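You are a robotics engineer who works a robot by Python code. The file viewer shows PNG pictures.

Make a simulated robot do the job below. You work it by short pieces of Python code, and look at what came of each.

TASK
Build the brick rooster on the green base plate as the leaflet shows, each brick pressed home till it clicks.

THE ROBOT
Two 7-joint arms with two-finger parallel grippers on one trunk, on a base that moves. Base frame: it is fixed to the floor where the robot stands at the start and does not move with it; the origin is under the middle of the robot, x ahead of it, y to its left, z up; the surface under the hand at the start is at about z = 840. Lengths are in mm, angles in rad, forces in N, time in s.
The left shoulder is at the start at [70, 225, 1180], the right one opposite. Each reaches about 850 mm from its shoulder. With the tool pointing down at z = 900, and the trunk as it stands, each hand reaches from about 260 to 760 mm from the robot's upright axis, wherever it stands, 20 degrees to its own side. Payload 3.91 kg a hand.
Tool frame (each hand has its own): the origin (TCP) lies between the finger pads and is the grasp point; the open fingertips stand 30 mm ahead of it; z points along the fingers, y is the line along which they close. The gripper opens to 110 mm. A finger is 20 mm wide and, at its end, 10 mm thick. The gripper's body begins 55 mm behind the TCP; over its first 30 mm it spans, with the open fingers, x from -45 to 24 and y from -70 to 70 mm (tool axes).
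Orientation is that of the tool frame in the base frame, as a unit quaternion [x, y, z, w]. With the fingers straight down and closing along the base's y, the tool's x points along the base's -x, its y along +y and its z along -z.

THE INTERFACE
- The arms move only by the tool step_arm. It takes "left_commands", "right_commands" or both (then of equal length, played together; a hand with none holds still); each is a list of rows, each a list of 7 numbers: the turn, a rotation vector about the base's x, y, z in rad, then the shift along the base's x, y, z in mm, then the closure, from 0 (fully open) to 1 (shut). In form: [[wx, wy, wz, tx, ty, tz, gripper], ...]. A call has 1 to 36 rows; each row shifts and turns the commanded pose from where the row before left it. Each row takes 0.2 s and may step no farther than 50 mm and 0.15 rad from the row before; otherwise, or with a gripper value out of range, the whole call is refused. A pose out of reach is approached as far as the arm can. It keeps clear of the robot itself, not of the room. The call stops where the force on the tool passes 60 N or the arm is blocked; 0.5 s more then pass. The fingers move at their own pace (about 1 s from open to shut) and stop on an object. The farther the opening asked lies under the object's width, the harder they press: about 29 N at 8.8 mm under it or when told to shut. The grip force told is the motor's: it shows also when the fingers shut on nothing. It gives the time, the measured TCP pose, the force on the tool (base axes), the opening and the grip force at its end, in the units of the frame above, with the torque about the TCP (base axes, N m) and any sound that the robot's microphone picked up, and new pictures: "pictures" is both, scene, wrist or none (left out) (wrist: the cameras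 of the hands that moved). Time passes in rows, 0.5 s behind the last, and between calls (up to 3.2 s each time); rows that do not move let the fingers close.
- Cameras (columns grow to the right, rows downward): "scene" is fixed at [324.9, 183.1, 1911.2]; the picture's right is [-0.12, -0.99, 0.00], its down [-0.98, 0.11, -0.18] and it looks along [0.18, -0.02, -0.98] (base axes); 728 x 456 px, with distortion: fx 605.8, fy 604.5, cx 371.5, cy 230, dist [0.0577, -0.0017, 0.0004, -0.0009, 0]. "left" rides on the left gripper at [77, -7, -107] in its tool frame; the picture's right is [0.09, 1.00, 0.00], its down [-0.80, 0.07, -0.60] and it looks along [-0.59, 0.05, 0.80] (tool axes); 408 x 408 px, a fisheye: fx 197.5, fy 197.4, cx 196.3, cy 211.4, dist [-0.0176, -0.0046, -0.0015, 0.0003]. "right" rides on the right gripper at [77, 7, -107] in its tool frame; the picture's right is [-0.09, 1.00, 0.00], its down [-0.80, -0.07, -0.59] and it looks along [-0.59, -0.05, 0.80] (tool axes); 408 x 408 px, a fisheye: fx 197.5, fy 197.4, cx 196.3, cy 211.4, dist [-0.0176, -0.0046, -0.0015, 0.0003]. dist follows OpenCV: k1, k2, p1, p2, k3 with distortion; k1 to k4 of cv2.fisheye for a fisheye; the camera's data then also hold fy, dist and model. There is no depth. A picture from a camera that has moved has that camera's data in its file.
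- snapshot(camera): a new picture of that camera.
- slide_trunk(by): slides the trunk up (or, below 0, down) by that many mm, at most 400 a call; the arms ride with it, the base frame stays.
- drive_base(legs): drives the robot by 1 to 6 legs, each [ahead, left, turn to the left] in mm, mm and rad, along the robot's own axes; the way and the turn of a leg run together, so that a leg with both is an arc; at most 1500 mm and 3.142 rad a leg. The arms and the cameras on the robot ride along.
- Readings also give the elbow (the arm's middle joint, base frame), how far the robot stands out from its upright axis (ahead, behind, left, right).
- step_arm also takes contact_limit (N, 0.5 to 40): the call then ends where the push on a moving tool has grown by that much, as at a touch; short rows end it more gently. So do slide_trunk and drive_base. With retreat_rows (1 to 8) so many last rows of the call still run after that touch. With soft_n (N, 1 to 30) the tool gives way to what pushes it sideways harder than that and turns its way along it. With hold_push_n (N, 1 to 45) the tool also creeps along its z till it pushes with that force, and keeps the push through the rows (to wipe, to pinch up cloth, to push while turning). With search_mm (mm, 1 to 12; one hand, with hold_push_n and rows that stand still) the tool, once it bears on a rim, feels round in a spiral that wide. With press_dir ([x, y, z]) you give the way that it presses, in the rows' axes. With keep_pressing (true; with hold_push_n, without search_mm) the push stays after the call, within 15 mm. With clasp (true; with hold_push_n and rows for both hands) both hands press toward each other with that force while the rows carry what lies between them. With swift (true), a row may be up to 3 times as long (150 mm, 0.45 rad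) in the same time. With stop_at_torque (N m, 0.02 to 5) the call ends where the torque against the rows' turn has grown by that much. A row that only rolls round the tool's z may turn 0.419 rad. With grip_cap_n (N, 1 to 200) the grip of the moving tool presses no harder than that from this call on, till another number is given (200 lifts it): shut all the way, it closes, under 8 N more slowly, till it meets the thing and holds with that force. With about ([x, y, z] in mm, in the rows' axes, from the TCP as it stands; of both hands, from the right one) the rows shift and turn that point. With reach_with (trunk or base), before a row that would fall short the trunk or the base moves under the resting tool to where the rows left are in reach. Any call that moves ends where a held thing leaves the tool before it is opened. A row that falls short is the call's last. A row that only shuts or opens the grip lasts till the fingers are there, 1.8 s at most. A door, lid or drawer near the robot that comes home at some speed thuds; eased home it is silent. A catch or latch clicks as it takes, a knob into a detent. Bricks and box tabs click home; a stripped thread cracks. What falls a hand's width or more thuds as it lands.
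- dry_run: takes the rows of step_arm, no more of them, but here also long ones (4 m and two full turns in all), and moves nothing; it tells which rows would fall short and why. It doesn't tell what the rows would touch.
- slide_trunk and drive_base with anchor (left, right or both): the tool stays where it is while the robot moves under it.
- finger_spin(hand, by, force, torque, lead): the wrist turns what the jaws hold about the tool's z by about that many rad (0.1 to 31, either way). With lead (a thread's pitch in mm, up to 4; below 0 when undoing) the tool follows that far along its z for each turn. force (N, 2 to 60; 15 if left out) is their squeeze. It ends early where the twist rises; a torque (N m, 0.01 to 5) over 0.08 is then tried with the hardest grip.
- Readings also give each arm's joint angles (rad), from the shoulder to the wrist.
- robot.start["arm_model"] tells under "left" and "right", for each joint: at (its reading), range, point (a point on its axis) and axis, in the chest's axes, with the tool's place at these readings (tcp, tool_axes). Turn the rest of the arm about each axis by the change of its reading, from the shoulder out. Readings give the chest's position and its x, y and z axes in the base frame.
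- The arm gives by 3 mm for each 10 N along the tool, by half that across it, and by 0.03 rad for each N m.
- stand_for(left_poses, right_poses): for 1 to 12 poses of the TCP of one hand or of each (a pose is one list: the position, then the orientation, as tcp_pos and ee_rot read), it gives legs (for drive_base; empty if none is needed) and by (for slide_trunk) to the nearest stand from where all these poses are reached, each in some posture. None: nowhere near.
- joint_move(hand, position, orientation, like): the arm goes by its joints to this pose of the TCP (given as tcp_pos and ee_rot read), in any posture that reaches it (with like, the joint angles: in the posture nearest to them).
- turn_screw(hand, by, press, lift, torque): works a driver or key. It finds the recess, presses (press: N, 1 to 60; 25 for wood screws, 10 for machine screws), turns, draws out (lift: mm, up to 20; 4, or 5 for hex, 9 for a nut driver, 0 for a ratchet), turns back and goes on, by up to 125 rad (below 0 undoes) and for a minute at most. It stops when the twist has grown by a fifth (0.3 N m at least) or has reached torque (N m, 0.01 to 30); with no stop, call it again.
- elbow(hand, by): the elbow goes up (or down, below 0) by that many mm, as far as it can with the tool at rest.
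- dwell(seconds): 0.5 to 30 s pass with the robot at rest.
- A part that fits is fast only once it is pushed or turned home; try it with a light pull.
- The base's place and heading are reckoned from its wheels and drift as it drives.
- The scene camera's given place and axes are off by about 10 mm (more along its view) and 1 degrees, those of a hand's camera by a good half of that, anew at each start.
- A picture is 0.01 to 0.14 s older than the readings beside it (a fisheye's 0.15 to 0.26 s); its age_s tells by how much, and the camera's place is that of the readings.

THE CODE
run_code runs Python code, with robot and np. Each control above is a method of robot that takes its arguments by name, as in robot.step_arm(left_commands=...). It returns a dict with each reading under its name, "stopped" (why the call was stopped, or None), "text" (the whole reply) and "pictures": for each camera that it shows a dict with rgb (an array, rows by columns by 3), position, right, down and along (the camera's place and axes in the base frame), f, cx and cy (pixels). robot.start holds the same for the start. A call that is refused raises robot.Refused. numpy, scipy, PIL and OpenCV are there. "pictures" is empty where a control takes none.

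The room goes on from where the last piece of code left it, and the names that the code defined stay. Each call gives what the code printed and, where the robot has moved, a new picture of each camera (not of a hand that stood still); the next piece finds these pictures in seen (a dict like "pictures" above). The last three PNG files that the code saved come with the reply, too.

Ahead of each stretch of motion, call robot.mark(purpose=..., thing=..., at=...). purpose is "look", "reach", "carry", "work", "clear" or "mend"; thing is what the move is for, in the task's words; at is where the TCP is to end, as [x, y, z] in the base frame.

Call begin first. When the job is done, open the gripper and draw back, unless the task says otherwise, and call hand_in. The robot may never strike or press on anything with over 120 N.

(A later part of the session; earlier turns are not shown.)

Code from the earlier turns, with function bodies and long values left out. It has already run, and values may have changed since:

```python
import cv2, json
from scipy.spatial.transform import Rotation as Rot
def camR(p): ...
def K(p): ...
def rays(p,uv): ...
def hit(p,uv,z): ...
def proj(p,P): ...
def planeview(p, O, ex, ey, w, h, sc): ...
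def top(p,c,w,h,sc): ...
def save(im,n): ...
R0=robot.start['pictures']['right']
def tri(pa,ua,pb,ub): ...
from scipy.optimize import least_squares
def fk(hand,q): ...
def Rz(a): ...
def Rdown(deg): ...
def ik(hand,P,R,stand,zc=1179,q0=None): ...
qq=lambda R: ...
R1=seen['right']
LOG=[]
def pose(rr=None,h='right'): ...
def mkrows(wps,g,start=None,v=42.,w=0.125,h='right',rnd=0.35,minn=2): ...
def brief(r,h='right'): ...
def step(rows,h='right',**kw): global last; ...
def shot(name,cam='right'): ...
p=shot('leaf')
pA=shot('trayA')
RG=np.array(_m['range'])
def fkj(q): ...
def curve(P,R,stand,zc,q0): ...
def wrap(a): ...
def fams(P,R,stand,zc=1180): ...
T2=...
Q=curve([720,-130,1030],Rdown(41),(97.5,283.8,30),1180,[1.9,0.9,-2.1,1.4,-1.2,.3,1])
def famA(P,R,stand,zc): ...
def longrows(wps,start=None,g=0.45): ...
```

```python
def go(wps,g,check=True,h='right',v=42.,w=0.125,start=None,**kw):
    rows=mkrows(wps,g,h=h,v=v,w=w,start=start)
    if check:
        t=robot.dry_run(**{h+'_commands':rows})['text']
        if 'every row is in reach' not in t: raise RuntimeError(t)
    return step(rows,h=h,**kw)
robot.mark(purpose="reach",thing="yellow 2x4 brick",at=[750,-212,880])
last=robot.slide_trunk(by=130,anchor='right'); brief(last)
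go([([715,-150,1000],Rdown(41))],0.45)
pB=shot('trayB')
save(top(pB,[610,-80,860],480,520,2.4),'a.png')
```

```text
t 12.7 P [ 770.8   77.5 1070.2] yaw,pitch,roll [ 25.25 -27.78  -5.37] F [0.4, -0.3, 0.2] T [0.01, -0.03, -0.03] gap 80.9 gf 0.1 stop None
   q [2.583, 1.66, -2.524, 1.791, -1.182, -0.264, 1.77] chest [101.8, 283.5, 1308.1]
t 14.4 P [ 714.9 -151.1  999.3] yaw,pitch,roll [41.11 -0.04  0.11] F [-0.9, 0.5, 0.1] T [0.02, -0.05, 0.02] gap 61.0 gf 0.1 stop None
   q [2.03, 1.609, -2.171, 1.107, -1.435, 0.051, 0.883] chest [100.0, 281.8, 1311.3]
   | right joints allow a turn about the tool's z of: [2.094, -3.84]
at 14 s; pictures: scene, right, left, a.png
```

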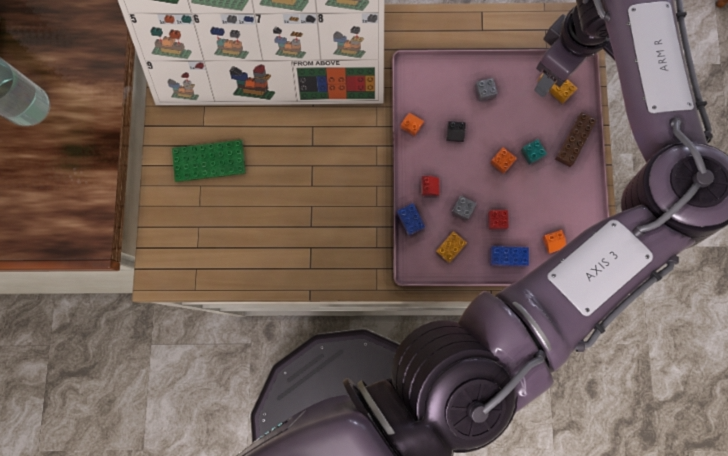

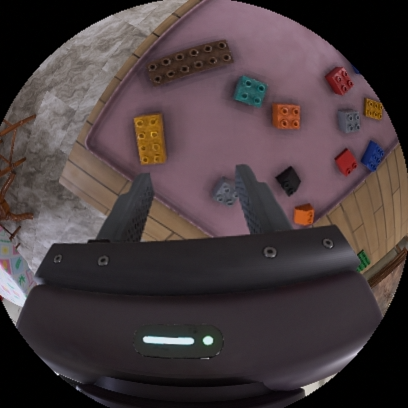

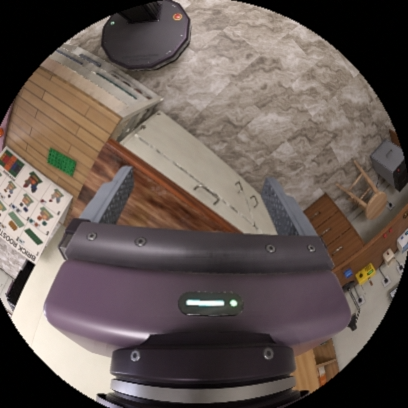

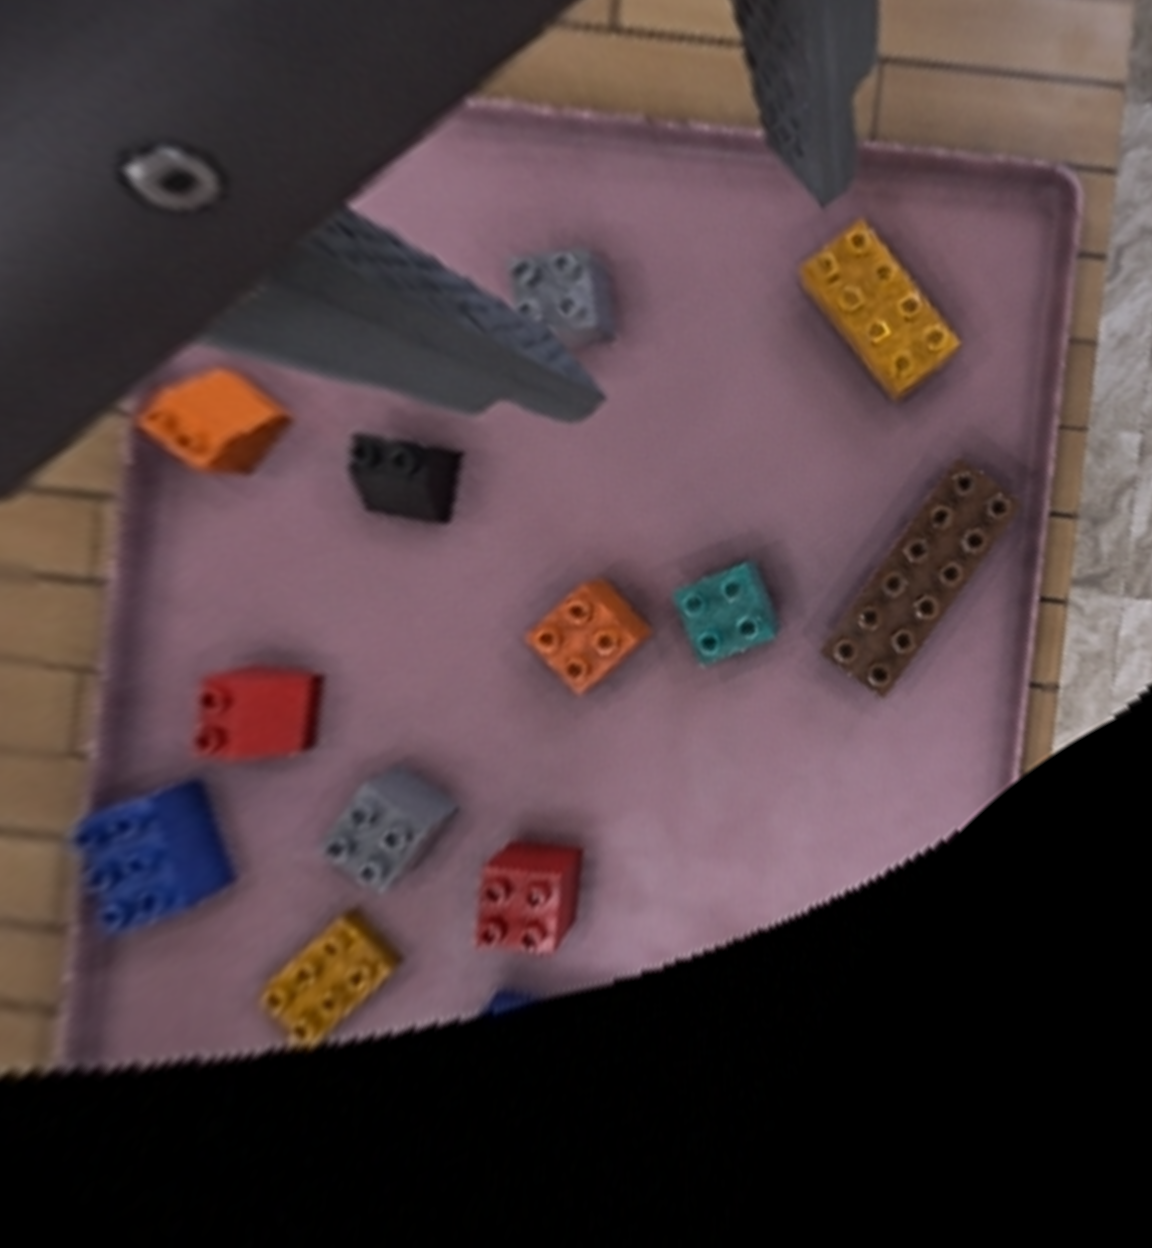

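```python
from scipy.ndimage import map_coordinates
HB=19.2; HP=6.4; LIP=3.5; SH=4.0
def shape(kind,H=None):
    nx,ny,h,sl=kind; h=H or h; a=nx*8-.1; b=ny*8-.1
    prof=[(-a,0),(a,0),(a,LIP),(0,h),(-a,h)] if sl else [(-a,0),(a,0),(a,h),(-a,h)]
    m=len(prof); V=np.array([(x,-b,z) for x,z in prof]+[(x,b,z) for x,z in prof],float)
    N=[np.array([0,-1.,0]),np.array([0,1.,0])]; FP=[0,m]; E=[]
    for i in range(m):
        j=(i+1)%m; d=V[j]-V[i]; N.append(np.array([d[2],0,-d[0]])/np.linalg.norm(d)); FP.append(i)
        E+=[(i,j,0,2+i),(m+i,m+j,1,2+i),(i,m+i,2+i,2+(i-1)%m)]
    st=np.array([((i-(nx-1)/2)*16,(j-(ny-1)/2)*16,h) for i in range(1 if sl else nx) for j in range(ny)])
    return V,np.array(N),FP,E,st
K22=(2,2,HB,0);KS=(2,2,HB,1)
KIND={'yel':(4,2,HB,0),'brown':(6,2,HB,0),'teal':K22,'orange':K22,'grayF':K22,'grayN':K22,'red22':K22,'black':KS,'osl2':KS,'osl1':KS,'redS':KS,'ypl':(3,2,HP,0),'blue24':(4,2,HB,0),'blue':(3,2,HB,0),'plate':(8,4,HP,0)}
BR={'yel':[741,-208,37],'brown':[632,-223,-36],'teal':[615,-142,19],'orange':[605,-84,47],'grayF':[746,-76,7],'black':[671,-9,171],'osl2':[693,68,-38],'redS':[575,48,-97],'grayN':[529,-5,-37],'red22':[500,-62,-5],'ypl':[460,25,-47],'blue24':[434,-71,83],'osl1':[451,-154,187],'blue':[522,90,16]}
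ZT=843.; CAL=np.zeros(6)
def cam(p,c=None):
    c=CAL if c is None else c
    R=camR(p); Rn=R@Rot.from_rotvec(c[3:]/200).as_matrix()
    q=dict(p); q.update(position=p['position']+R@c[:3],right=Rn[:,0],down=Rn[:,1],along=Rn[:,2]); return q
def T3(b,z): return Rz(np.radians(b[2])),np.array([b[0],b[1],z],float)
_c=np.array([[np.cos(t),np.sin(t),0] for t in np.linspace(0,2*np.pi,12,endpoint=False)])
def studhulls(c,kind,R,t):
    return [cv2.convexHull(proj(c,np.r_[s+4.9*_c,s+4.9*_c+[0,0,SH+.4]]@R.T+t).astype(np.float32)) for s in shape(kind)[4]]
def hullmask(c,pts,m,val=1,ss=1):
    cv2.fillConvexPoly(m,np.round(cv2.convexHull(proj(c,pts).astype(np.float32))*16).astype(np.int32),val,shift=4)
def bodypts(kind):
    V,N,FP,E,st=shape(kind)
    return np.r_[np.concatenate([V[i]+np.linspace(0,1,5)[:,None]*(V[j]-V[i]) for i,j,_,_ in E]),np.concatenate([s+4.9*_c+[0,0,SH] for s in st])]
def gripmask(p):
    m=np.zeros(p['rgb'].shape[:2],np.uint8)
    if p['model']!='fisheye': return m
    yy,xx=np.mgrid[:408,:408]; m[np.hypot(xx-p['cx'],yy-p['cy'])>207]=1
    if p.get('hand','right')=='right':
        m[(yy>243-xx*0.055)]=1
        g=p['gap']/2; c=cam(p)
        for s in (1,-1):
            for pts in ([(x,s*y,z) for x in(-11,11) for y in(g-1,g+11) for z in(31,0,-30,-60)],[(x,s*y,z) for x in(-13,13) for y in(g,g+20) for z in(5,-30,-60)]):
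                hullmask(c,np.array(pts)@p['Rt'].T+p['tcp'],m)
        m=cv2.dilate(m,np.ones((5,5),np.uint8))
    return m
def samples(c,kind,R,t,inner=False):
    V,N,FP,E,st=shape(kind); o=(c['position']-t)@R
    fr=np.array([(o-V[FP[i]])@N[i]/np.linalg.norm(o-V[FP[i]]) for i in range(len(N))])
    cen=proj(c,V.mean(0)@R.T+t)[0]; X=[];Nn=[]; hs=studhulls(c,kind,R,t)
    for i,j,f1,f2 in E:
        sil=(fr[f1]>0)!=(fr[f2]>0)
        if not(sil or (inner and min(fr[f1],fr[f2])>.25)): continue
        ab=proj(c,V[[i,j]]@R.T+t); L=np.linalg.norm(ab[1]-ab[0])
        if L<4.5: continue
        for s in np.linspace(2/L,1-2/L,max(1,int(L/1.5))):
            x=V[i]+s*(V[j]-V[i]); u=proj(c,np.array([x,x+.01*(V[j]-V[i])])@R.T+t); d=u[1]-u[0]; nn=np.array([d[1],-d[0]])/np.linalg.norm(d)
            if nn@(u[0]-cen)<0: nn=-nn
            if any(cv2.pointPolygonTest(h,(float(u[0,0]),float(u[0,1])),True)>-0.8 for h in hs): continue
            X.append(x);Nn.append(nn)
    return np.array(X).reshape(-1,3),np.array(Nn).reshape(-1,2)
def feat(p):
    if 'ft' not in p: p['ft']=p['rgb'].astype(float)
    return p['ft']
def findedges(p,c,kind,R,t,mask,rng=2.,inner=False,thr=9):
    X,Nn=samples(c,kind,R,t,inner)
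    if not len(X): return X,Nn,Nn
    u=proj(c,X@R.T+t); H,W=mask.shape
    ok=(u[:,0]>3)&(u[:,1]>3)&(u[:,0]<W-4)&(u[:,1]<H-4); X,Nn,u=X[ok],Nn[ok],u[ok]
    ok=mask[np.round(u[:,1]).astype(int),np.round(u[:,0]).astype(int)]==0; X,Nn,u=X[ok],Nn[ok],u[ok]
    if not len(X): return X,Nn,Nn
    s=np.arange(-rng-2,rng+2.01,.25); F=feat(p); tg=np.c_[-Nn[:,1],Nn[:,0]]; pr=0
    for k in(-.7,0,.7):
        q=u[:,None]+s[None,:,None]*Nn[:,None]+k*tg[:,None]
        pr=pr+np.stack([map_coordinates(F[...,i],[q[...,1],q[...,0]],order=1,mode='nearest') for i in range(3)],-1)/3
    d=pr[:,6:]-pr[:,:-6]; sm=s[3:-3]; mean=(pr[:,6:]+pr[:,:-6])/2; mh=mean/np.maximum(np.linalg.norm(mean,axis=2,keepdims=True),1)
    par=(d*mh).sum(2); g=np.sqrt(np.maximum((d*d).sum(2)-par**2,0)+0.2*par**2)
    g2=g*np.exp(-.5*(sm/(rng*1.2))**2); g2[:,np.abs(sm)>rng]=0
    i0=g2.argmax(1); off=np.zeros(len(X)); ok=np.zeros(len(X),bool)
    for k in range(len(X)):
        i=i0[k]
        while 0<i<len(sm)-1 and max(g[k,i-1],g[k,i+1])>g[k,i]: i+=1 if g[k,i+1]>g[k,i-1] else -1
        if g[k,i]<thr or abs(sm[i])>rng: continue
        sl=slice(max(0,i-4),i+5); w=np.maximum(g[k,sl]-.6*g[k,i],0); off[k]=(w*sm[sl]).sum()/w.sum(); ok[k]=True
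    return X[ok],Nn[ok],(u+off[:,None]*Nn)[ok]
def fitone(p,kind,par,tf,mask=None,rngs=(4,2.5,1.5),prior=None,inner=False,c=None):
    c=c or cam(p); mask=gripmask(p) if mask is None else mask; par=np.array(par,float); p0=par.copy()
    for rng in rngs:
        X,Nn,U=findedges(p,c,kind,*tf(par),mask,rng,inner)
        if len(X)<10: return None,None,None
        def f(a):
            R,t=tf(a); r=((proj(c,X@R.T+t)-U)*Nn).sum(1)
            return np.r_[r,(a-p0)*(0.02 if prior is None else prior)]
        s=least_squares(f,par,loss='soft_l1' if rng>2 else 'cauchy',f_scale=.4); par=s.x
    return par,(X,Nn,U),float(np.median(np.abs(s.fun[:len(X)])))
def overlay(p,items,box=None,z=4,c=None,pts=None):
    c=c or cam(p); x0,y0,x1,y1=box or (0,0,408,260)
    im=cv2.resize(p['rgb'][y0:y1,x0:x1],None,fx=z,fy=z,interpolation=cv2.INTER_CUBIC)
    tp=lambda P:np.round(((proj(c,P)-[x0,y0]+.5)*z-.5)*16).astype(np.int32)
    for kind,R,t in items:
        V,N,FP,E,st=shape(kind); o=(c['position']-t)@R; fr=[(o-V[FP[i]])@N[i]>0 for i in range(len(N))]
        for i,j,a,b in E:
            if fr[a] or fr[b]: cv2.polylines(im,[tp((V[i]+np.linspace(0,1,8)[:,None]*(V[j]-V[i]))@R.T+t)],False,(255,255,255),1,cv2.LINE_AA,4)
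        for s in st: cv2.polylines(im,[tp((s+4.8*_c+[0,0,SH])@R.T+t)],True,(0,255,255),1,cv2.LINE_AA,4)
    if pts is not None:
        for u in pts: cv2.circle(im,tuple(int(round(a)) for a in (u-[x0,y0]+.5)*z-.5),1,(255,0,255),-1)
    return im
def shot(name,cam='right'):
    p=robot.snapshot(camera=cam)['pictures'][cam]
    if cam!='scene': p['tcp'],p['Rt']=pose(h=cam); p['gap']=last[cam+'_finger_gap']; p['hand']=cam
    p['name']=name; LOG.append(p); return p
pB['gap']=61;pA['gap']=81;R0['gap']=R1['gap']=110;p['gap']=110;pLeaf=p
OBS=[]
for k in BR:
    a,ob,md=fitone(pB,KIND[k],list(BR[k])+[ZT],lambda a:T3(a,a[3]),prior=np.array([.02,.02,.02,.1]))
    print(k,a,md,None if ob is None else len(ob[0]))
save(overlay(pB,[(KIND[k],*T3(BR[k],ZT)) for k in BR],(100,20,400,240),5),'a.png')
```

```text
yel [ 740.98 -206.42   38.05  846.72] 0.16945403108734147 95
brown [ 628.39 -224.68  -35.34  839.  ] 0.14131710638955614 109
teal [ 615.38 -143.59   21.74  850.83] 0.08566238166896384 65
orange [605.72 -86.2   41.73 849.83] 0.1940367992257387 59
grayF [746.72 -78.63   4.75 845.12] 0.34817542867556595 16
black [669.63  -9.6  169.99 852.56] 0.056546941298561915 47
osl2 [694.85  66.8  -37.16 852.94] 0.14811042745684466 34
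redS [571.53  54.8  -97.65 846.53] 0.11330868415125796 38
grayN [526.34  -3.83 -31.19 844.32] 0.29846999298984095 30
red22 [495.26 -59.5   -5.85 846.57] 0.07442743535381362 40
ypl [453.89  33.29 -47.   843.39] 0.09190713643001111 21
blue24 None None None
osl1 None None None
blue [514.41  93.64  19.24 845.24] 0.24427606199973126 24
at 14 s; pictures: a.png
```

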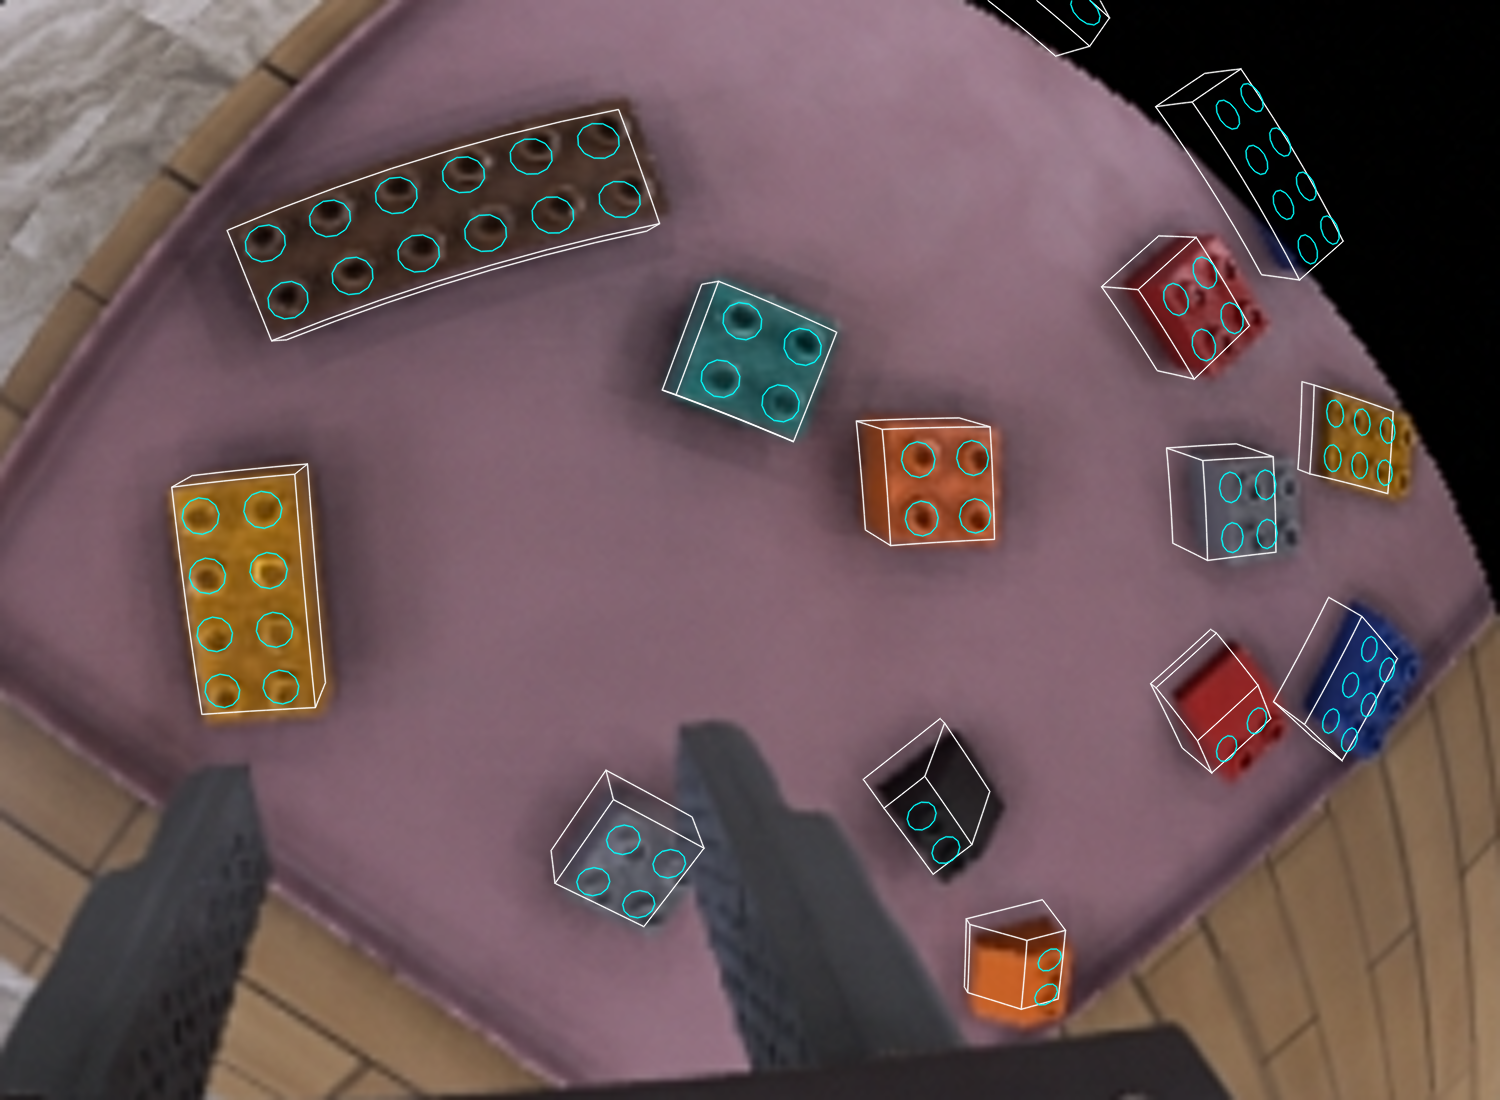

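```python
go([([741,-206.5,928],Rdown(38))],0.5)
pC=shot('yelPre')
for k in BR:
    a,ob,md=fitone(pB,KIND[k],list(BR[k])+[848],lambda a:T3(a,a[3]),prior=np.array([.02,.02,.02,1]))
    if a is not None: BR[k]=list(a[:3])
ZT=848
for k in BR:
    a,ob,md=fitone(pC,KIND[k],list(BR[k])+[ZT],lambda a:T3(a,a[3]),prior=np.array([.02,.02,.02,.1]))
    print(k,np.array(BR[k]),a,md,None if ob is None else len(ob[0]))
im=overlay(pC,[(KIND[k],*T3(BR[k],ZT)) for k in BR],(60,0,400,250),4)
save(im,'a.png')
def fingerov(p,box=(90,140,310,250),z=7):
    c=cam(p); x0,y0,x1,y1=box; im=cv2.resize(p['rgb'][y0:y1,x0:x1],None,fx=z,fy=z,interpolation=cv2.INTER_CUBIC)
    im=(255*(im/255.)**.6).astype(np.uint8); g=p['gap']/2
    tp=lambda P:np.round(((proj(c,np.array(P,float)@p['Rt'].T+p['tcp'])-[x0,y0]+.5)*z-.5)*16).astype(np.int32)
    for s in(1,-1):
        cv2.polylines(im,[tp([(10,s*g,30),(10,s*(g+10),30),(-10,s*(g+10),30),(-10,s*g,30)])],True,(255,255,0),1,cv2.LINE_AA,4)
        for x in(10,-10): cv2.polylines(im,[tp([(x,s*g,zz) for zz in range(30,-50,-10)])],False,(255,255,0),1,cv2.LINE_AA,4)
    return im
save(fingerov(pC),'b.png'); save(fingerov(R1,(50,140,350,250),5),'c.png')
```

```text
t 15.7 P [ 739.9 -206.3  930. ] yaw,pitch,roll [38.17  0.    0.  ] F [1.0, 0.4, 0.0] T [0.01, 0.0, 0.02] gap 54.8 gf 0.2 stop None
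   q [1.518, 1.349, -2.19, 0.693, -1.089, 0.489, 0.894] chest [100.7, 281.6, 1309.1]
   | right joints allow a turn about the tool's z of: [2.269, -4.014]
yel [ 740.59 -206.39   38.09] [ 743.1  -204.4    38.82  847.37] 0.1984587977429484 53
brown [ 626.15 -223.39  -35.36] [ 628.15 -222.36  -35.82  846.67] 0.2217004468999702 65
teal [ 615.34 -143.55   21.75] [ 615.64 -138.77   22.27  849.64] 0.1860230801563602 70
orange [605.45 -85.47  41.93] [605.09 -80.43  43.33 847.99] 0.16713577399225474 57
grayF [745.83 -79.     2.33] None None None
black [669.86  -6.58 170.59] [668.13   2.36 173.66 846.49] 0.21658122345927344 40
osl2 [695.58  71.6  -37.91] None None None
redS [571.98  53.45 -97.37] [572.08  55.77 -96.79 849.51] 0.11067575187722573 32
grayN [527.82  -5.98 -31.95] None None None
red22 [496.01 -60.19  -6.02] None None None
ypl [456.84  29.37 -47.02] None None None
blue24 [434 -71  83] None None None
osl1 [ 451 -154  187] None None None
blue [513.46  96.98  17.88] None None None
at 16 s; pictures: scene, right, a.png, b.png, c.png
```

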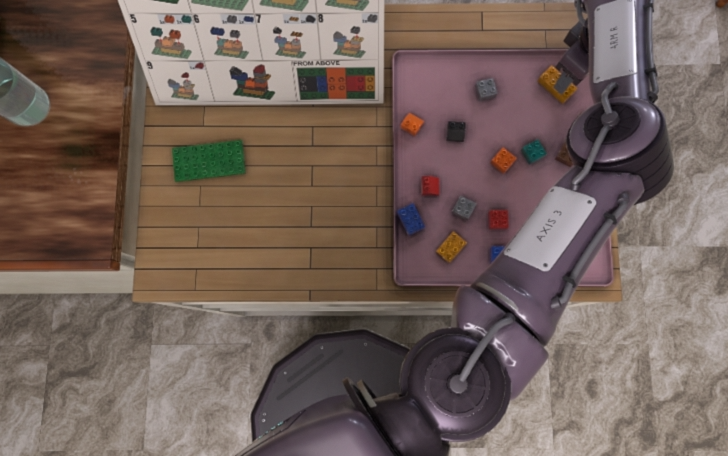

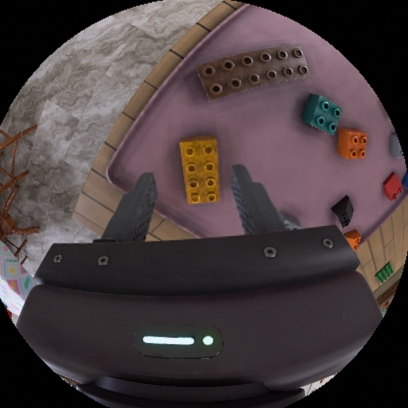

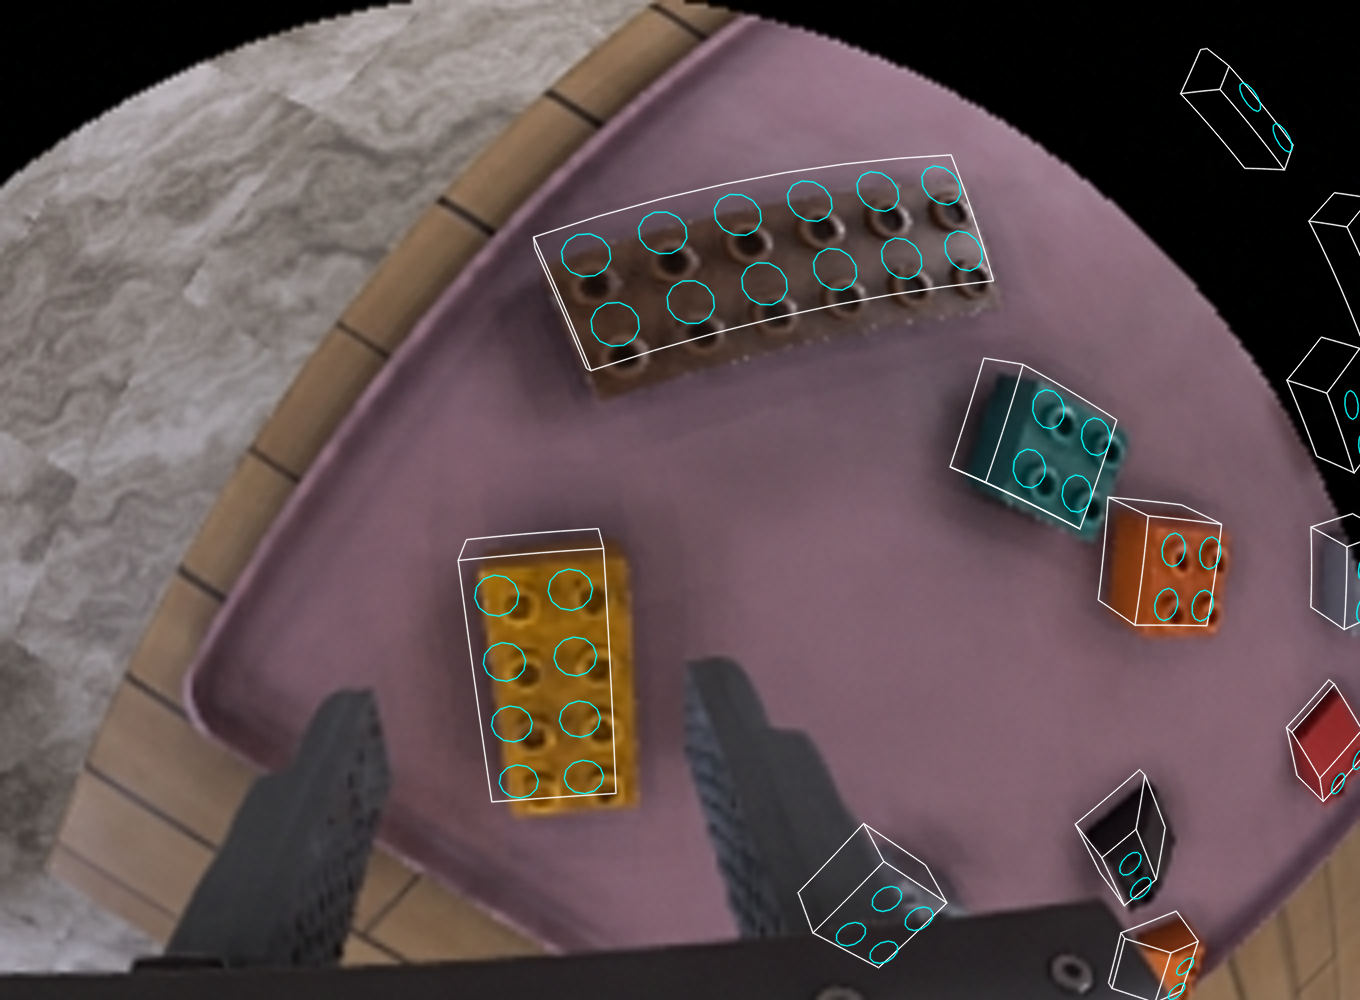

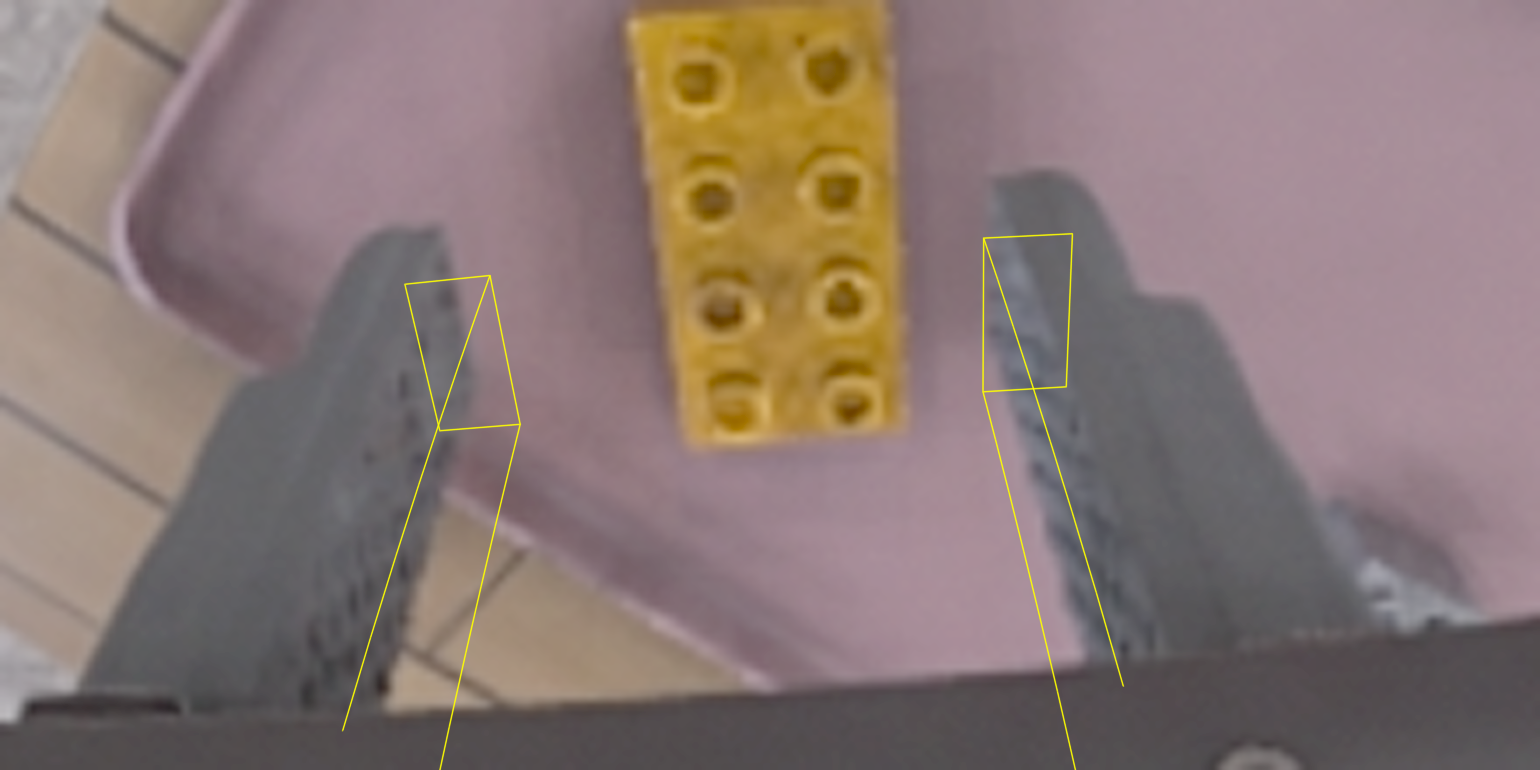

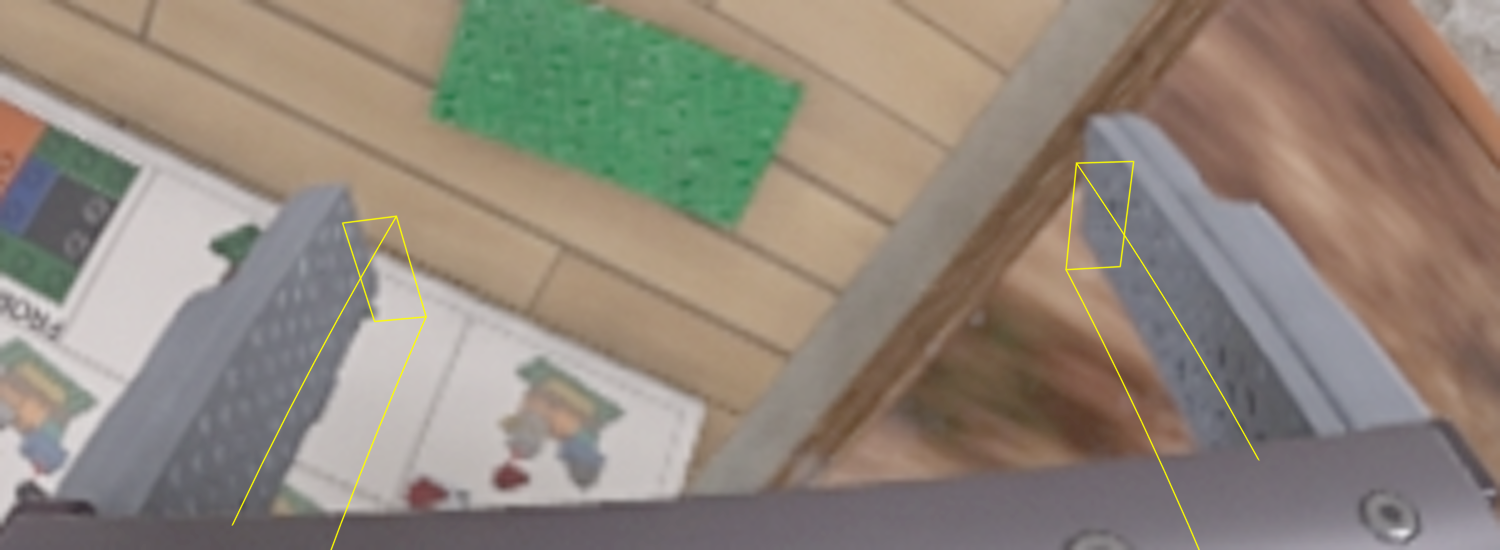

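```python
rs=robot.snapshot(camera='right'); print(rs['text']); print(rs.keys())
for q in (R0,R1,pLeaf,pA,pB,pC,seen['right'],rs['pictures']['right']):
    if 'tcp' in q: print(q['position'],q['age_s'],(q['position']-q['tcp'])@q['Rt'],Rot.from_matrix(q['Rt'].T@camR(q)).as_rotvec()*100)
    else: print(q['position'],q['age_s'])
print(np.abs(rs['pictures']['right']['rgb'].astype(int)-pC['rgb']).mean())
for q in (pA,R0):
  for k in BR:
    a,ob,md=fitone(q,KIND[k],list(BR[k])+[ZT],lambda a:T3(a,a[3]),prior=np.array([.02,.02,.02,.1]))
    print(k,np.array(BR[k]),a,md,None if ob is None else len(ob[0]))
save(overlay(R0,[(KIND[k],*T3(BR[k],ZT)) for k in BR],(90,40,330,250),5),'a.png')
save(overlay(pA,[(KIND[k],*T3(BR[k],ZT)) for k in BR],(60,0,280,110),5),'b.png')
```

```text
taken
dict_keys(['stopped', 'text', 'taken', 'pictures'])
[ 452.1  -82.5 1191.9] 0.198 [  77.82    8.3  -107.64] [-48.32 -52.78 159.61]
[ 529.6  434.6 1192.4] 0.171 [  77.44    6.16 -107.39] [-48.32 -52.58 159.64]
[ 689.6  302.1 1109.9] 0.18 [  76.95    6.45 -105.96] [-48.27 -52.39 159.7 ]
[ 656.6   43.  1127.5] 0.192 [  78.68    7.56 -105.57] [-48.35 -52.68 159.32]
[ 652.1 -197.4 1107.4] 0.181 [  77.68    6.61 -108.14] [-48.18 -52.55 160.  ]
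[ 675.2 -247.9 1036.3] 0.192 [  76.57    7.29 -106.3 ] [-48.15 -52.65 159.28]
[ 675.2 -247.9 1036.3] 0.192
[ 675.2 -247.9 1036.3] 0.192
8.699094098423684
yel [ 740.59 -206.39   38.09] None None None
brown [ 626.15 -223.39  -35.36] None None None
teal [ 615.34 -143.55   21.75] None None None
orange [605.45 -85.47  41.93] None None None
grayF [745.83 -79.     2.33] [742.38 -77.76   5.87 848.31] 0.10388394085363661 21
black [669.86  -6.58 170.59] None None None
osl2 [695.58  71.6  -37.91] [692.89  71.77 -37.29 846.72] 0.24025099514250325 60
redS [571.98  53.45 -97.37] None None None
grayN [527.82  -5.98 -31.95] None None None
red22 [496.01 -60.19  -6.02] None None None
ypl [456.84  29.37 -47.02] None None None
blue24 [434 -71  83] None None None
osl1 [ 451 -154  187] None None None
blue [513.46  96.98  17.88] None None None
yel [ 740.59 -206.39   38.09] [ 737.14 -205.27   37.78  848.65] 0.048835690022245616 28
brown [ 626.15 -223.39  -35.36] [ 627.72 -221.33  -36.29  844.83] 0.06246467523352763 44
teal [ 615.34 -143.55   21.75] [ 615.78 -141.57   21.1   842.64] 0.07964445044409707 40
orange [605.45 -85.47  41.93] [606.06 -82.54  43.96 843.21] 0.18085639406366066 36
grayF [745.83 -79.     2.33] [742.63 -72.67   8.02 848.81] 0.11437295321041971 21
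black [669.86  -6.58 170.59] [692.39   4.38 168.03 816.87] 0.17874161542299943 32
osl2 [695.58  71.6  -37.91] None None None
redS [571.98  53.45 -97.37] [572.9   56.29 -97.44 847.37] 0.12856041839836202 38
grayN [527.82  -5.98 -31.95] [528.57   4.35 -44.6  830.62] 0.5087142916318246 37
red22 [496.01 -60.19  -6.02] [496.47 -55.22  -7.73 838.95] 0.19104938628129334 47
ypl [456.84  29.37 -47.02] [456.27  33.42 -47.52 849.04] 0.06214102834173492 56
blue24 [434 -71  83] [427.04 -65.11  81.5  851.51] 0.10904619043231548 77
osl1 [ 451 -154  187] [ 443.03 -150.53  191.61  849.2 ] 0.19322202607031216 46
blue [513.46  96.98  17.88] [513.92  99.54  18.76 848.64] 0.08229313961754131 43
at 16 s; pictures: a.png, b.png
```

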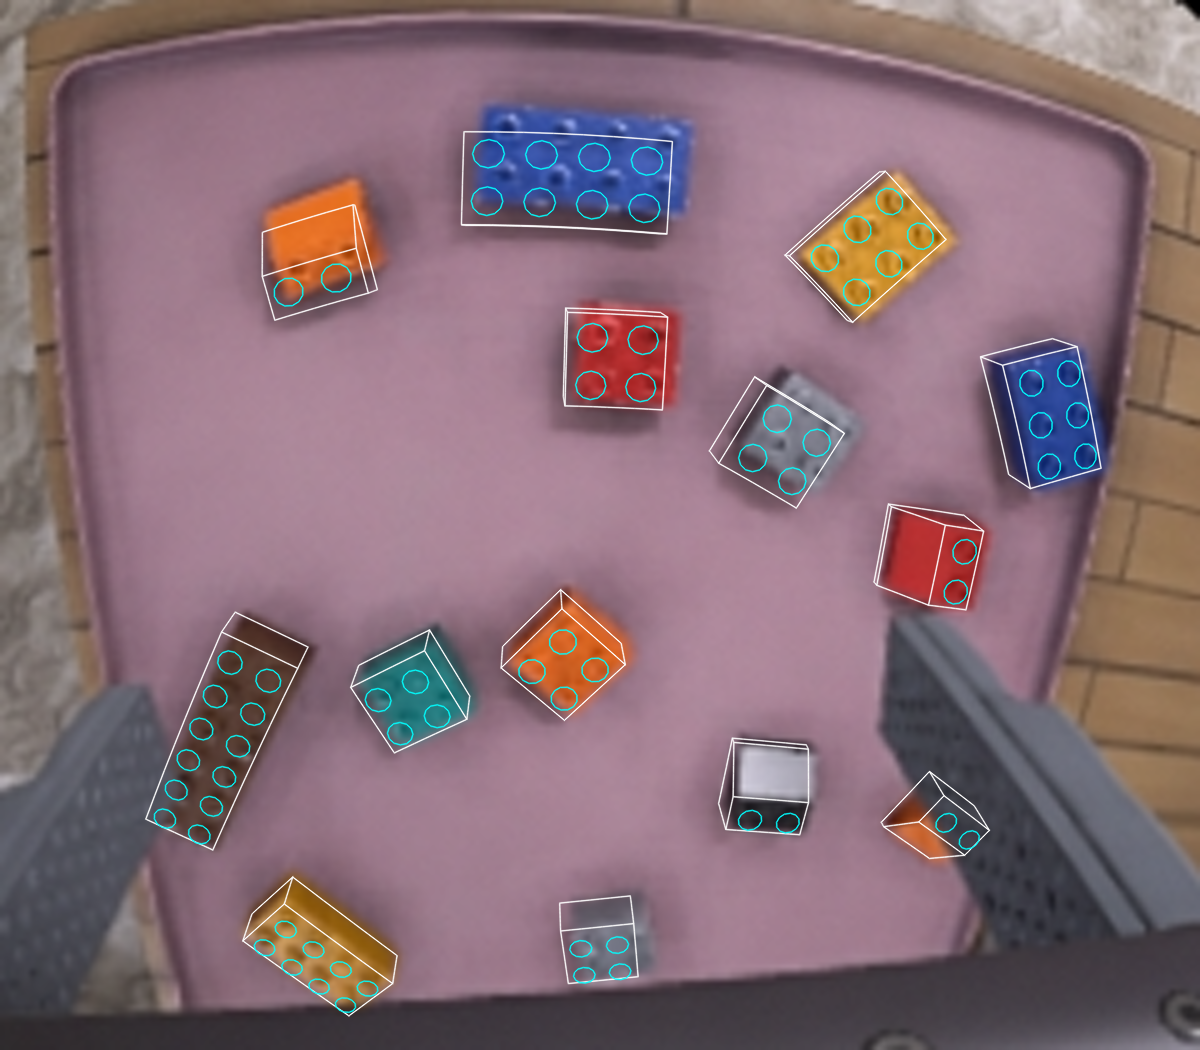

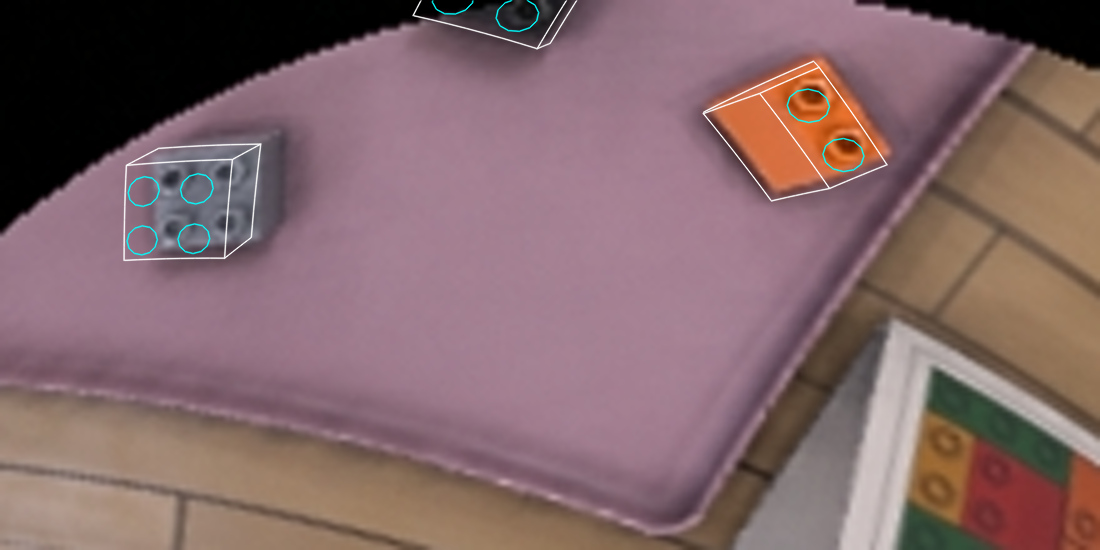

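```python
pC2=shot('yelPre2'); pC3=shot('yelPre3')
for q in (pC,pC2,pC3):
    print(q['rgb'].mean(),q['age_s'])
    for k in ('yel','brown','teal','orange'):
        a,ob,md=fitone(q,KIND[k],list(BR[k])+[ZT],lambda a:T3(a,a[3]),prior=np.array([.02,.02,.02,.1]),rngs=(6,4,2.5,1.5))
        print('  ',k,a,md,None if ob is None else len(ob[0]))
print(np.abs(pC2['rgb'].astype(int)-pC3['rgb']).mean())
save(np.clip(128+3*(pC['rgb'].astype(float)*pC2['rgb'].mean()/pC['rgb'].mean()-pC2['rgb']),0,255).astype(np.uint8).repeat(2,0).repeat(2,1),'a.png')
```

```text
65.41871716006663 0.192
   yel [ 739.23 -201.3    38.52  851.59] 0.14540694232853624 120
   brown [ 625.19 -226.76  -34.96  846.38] 0.29657696379392307 65
   teal [ 615.7  -138.87   22.27  849.82] 0.20790414008877145 72
   orange [605.16 -80.59  43.24 848.18] 0.16407390159824822 58
70.20756239587338 0.192
   yel [ 739.27 -201.28   38.51  851.48] 0.15219815802173625 120
   brown [ 623.79 -225.7   -34.98  843.63] 0.3203365197033549 64
   teal [ 615.64 -138.75   22.31  849.72] 0.17995529096441787 72
   orange [605.23 -80.78  43.37 848.27] 0.16259059002441076 57
70.62871051198258 0.192
   yel [ 739.28 -201.27   38.48  851.46] 0.1444088035663593 120
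   brown [ 623.84 -225.72  -34.99  843.77] 0.2801719398286497 67
   teal [ 615.66 -138.76   22.38  849.79] 0.16531723258316275 72
   orange [605.15 -80.6   43.39 848.12] 0.16588304487783784 57
0.8433214789183647
at 16 s; pictures: a.png
```

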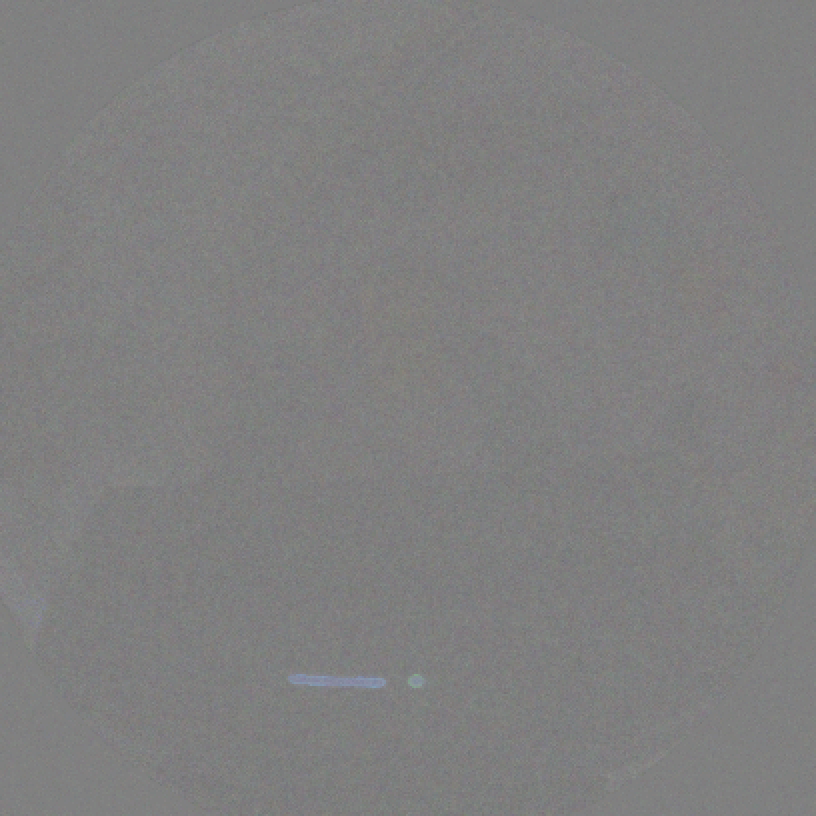

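```python
last=robot.dwell(seconds=0.5); brief(last)
pC4=shot('yelPre4'); print(pC4['position'],pC4['age_s'])
for k in ('yel','brown','teal','orange'):
    a,ob,md=fitone(pC4,KIND[k],list(BR[k])+[ZT],lambda a:T3(a,a[3]),prior=np.array([.02,.02,.02,.1]),rngs=(6,4,2.5,1.5))
    print('  ',k,a,md,None if ob is None else len(ob[0]))
save(np.clip(128+3*(pC4['rgb'].astype(float)*pC2['rgb'].mean()/pC4['rgb'].mean()-pC2['rgb']),0,255).astype(np.uint8).repeat(2,0).repeat(2,1),'a.png')
```

```text
t 16.2 P [ 740.5 -207.4  929.4] yaw,pitch,roll [38.43  0.04 -0.11] F [-0.2, 0.1, 0.2] T [0.02, -0.01, 0.02] gap 54.8 gf 0.2 stop None
   q [1.515, 1.346, -2.192, 0.686, -1.086, 0.494, 0.894] chest [100.9, 281.6, 1309.1]
[ 675.8 -248.4 1036. ] 0.167
   yel [ 739.12 -201.96   38.44  851.16] 0.0962039211518054 121
   brown [ 625.93 -223.63  -40.7   844.1 ] 0.4735728213747718 74
   teal [ 615.49 -139.38   22.26  850.32] 0.20572629373149198 74
   orange [605.3  -81.86  42.61 849.42] 0.1272575529995665 59
at 16 s; pictures: scene, a.png
```

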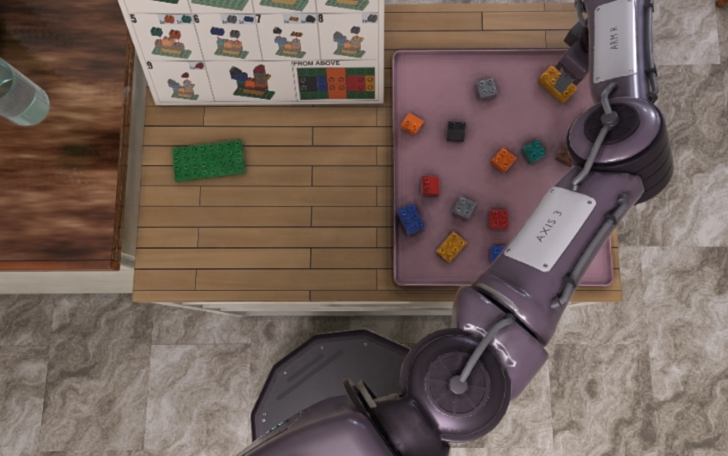

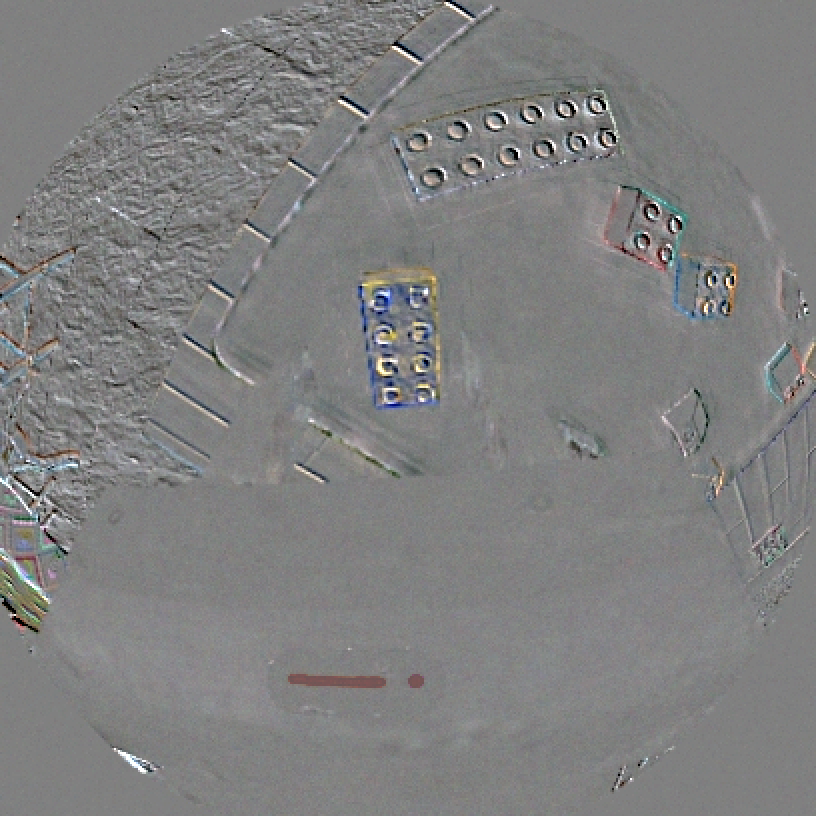

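```python
# nominal mount from the mean of all readings
_ps=[R0,R1,pLeaf,pA,pB,pC,pC4]
RM=Rot.from_matrix([q['Rt'].T@camR(q) for q in _ps]).mean().as_matrix(); TM=np.array([77.3,7.,-107.])
print(RM.T, np.mean([(q['position']-q['tcp'])@q['Rt'] for q in _ps],0))
def toolcam(p,c=None):
    q=dict(p); q.update(position=TM,right=RM[:,0],down=RM[:,1],along=RM[:,2]); return cam(q,c)
def edgepts(p,c,segs,rng):
    X=[];Nn=[]
    for a,b in segs:
        a=np.array(a,float);b=np.array(b,float); L=np.linalg.norm(np.diff(proj(c,[a,b]),axis=0))
        for s in np.linspace(0,1,max(2,int(L/1.5))):
            x=a+s*(b-a); u=proj(c,[x,x+.01*(b-a)]); d=u[1]-u[0]; X.append(x); Nn.append(np.array([d[1],-d[0]])/np.linalg.norm(d))
    global samples
    old=samples; samples=lambda *a:(np.array(X),np.array(Nn))
    try: return findedges(p,c,None,np.eye(3),np.zeros(3),np.zeros((408,408),np.uint8),rng)
    finally: samples=old
def fsegs(g):
    o=[]
    for s in(1,-1): o+=[((-10,s*g,26),(-10,s*g,2)),((7,s*g,30),(-7,s*g,30)),((10,s*(g+1.5),30),(10,s*(g+5),30))]
    return o
pts=[(pC,(10,-27.4,30),(153,172.4)),(pC,(10,27.4,30),(231,165.3)),(R1,(10,-55,30),(119.4,176.6)),(R1,(10,55,30),(267.4,163.2))]
s=least_squares(lambda c:np.r_[np.concatenate([proj(toolcam(q,c[:6]),np.array(x)+[0,np.sign(x[1])*c[6],0])[0]-u for q,x,u in pts])/.5,c[:3]/6,c[3:6]/2,c[6]/1],np.zeros(7)); print(s.x,s.fun); CAL=s.x[:6]; FD=s.x[6]
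for it,rng in enumerate((3,2,1.5)):
    FO=[edgepts(q,toolcam(q),fsegs(q['gap']/2+FD),rng)+(q,) for q in (R0,R1,pLeaf,pA,pB,pC4)]
    FO=[(X-np.sign(X[:,1:2])*[0,FD,0],Nn,U,q) for X,Nn,U,q in FO]
    def fres(c,fd): return np.concatenate([((proj(toolcam(q,c),X+np.sign(X[:,1:2])*[0,fd,0])-U)*Nn).sum(1) for X,Nn,U,q in FO])
    s=least_squares(lambda c:np.r_[fres(c[:6],c[6]),c[:3]/6*.5,c[3:6]/2*1.5,c[6]*.5],np.r_[CAL,FD],loss='soft_l1',f_scale=.5); CAL=s.x[:6];FD=s.x[6]
    print(s.x,np.median(np.abs(s.fun)),len(s.fun),'cam in tool',toolcam(pC)['position'])
def fingerov(p,box=(90,140,310,250),z=7):
    c=toolcam(p); x0,y0,x1,y1=box; im=cv2.resize(p['rgb'][y0:y1,x0:x1],None,fx=z,fy=z,interpolation=cv2.INTER_CUBIC)
    im=(255*(im/255.)**.6).astype(np.uint8); g=p['gap']/2+FD
    tp=lambda P:np.round(((proj(c,P)-[x0,y0]+.5)*z-.5)*16).astype(np.int32)
    for s in(1,-1):
        cv2.polylines(im,[tp([(10,s*g,30),(10,s*(g+10),30),(-10,s*(g+10),30),(-10,s*g,30)])],True,(255,255,0),1,cv2.LINE_AA,4)
        for x in(10,-10): cv2.polylines(im,[tp([(x,s*g,zz) for zz in range(30,-50,-10)])],False,(255,255,0),1,cv2.LINE_AA,4)
    return im
save(fingerov(pC4),'b.png'); save(fingerov(R0,(50,140,350,250),5),'c.png')
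```

```text
[[-0.09  1.   -0.  ]
 [-0.8  -0.07 -0.59]
 [-0.59 -0.05  0.8 ]] [  77.34    7.18 -106.8 ]
[ 2.28  3.61 11.3  -0.44 -0.36  1.44  1.04] [ 0.24 -0.49  0.03 -0.32 -0.07  0.23 -0.23  0.65  0.38  0.6   1.88 -0.22 -0.18  0.72  1.04]
[ 2.69  6.18 12.01  2.24 -0.65  1.36  1.05] 0.19080570925250273 305 cam in tool [  65.      8.63 -101.02]
[ 2.59  6.07 11.9   2.04 -0.51  1.35  1.08] 0.2060732351450237 304 cam in tool [  65.16    8.54 -101.05]
[ 2.64  6.23 11.94  2.27 -0.56  1.36  1.07] 0.20741259133434922 300 cam in tool [  65.01    8.57 -101.11]
at 16 s; pictures: b.png, c.png
```

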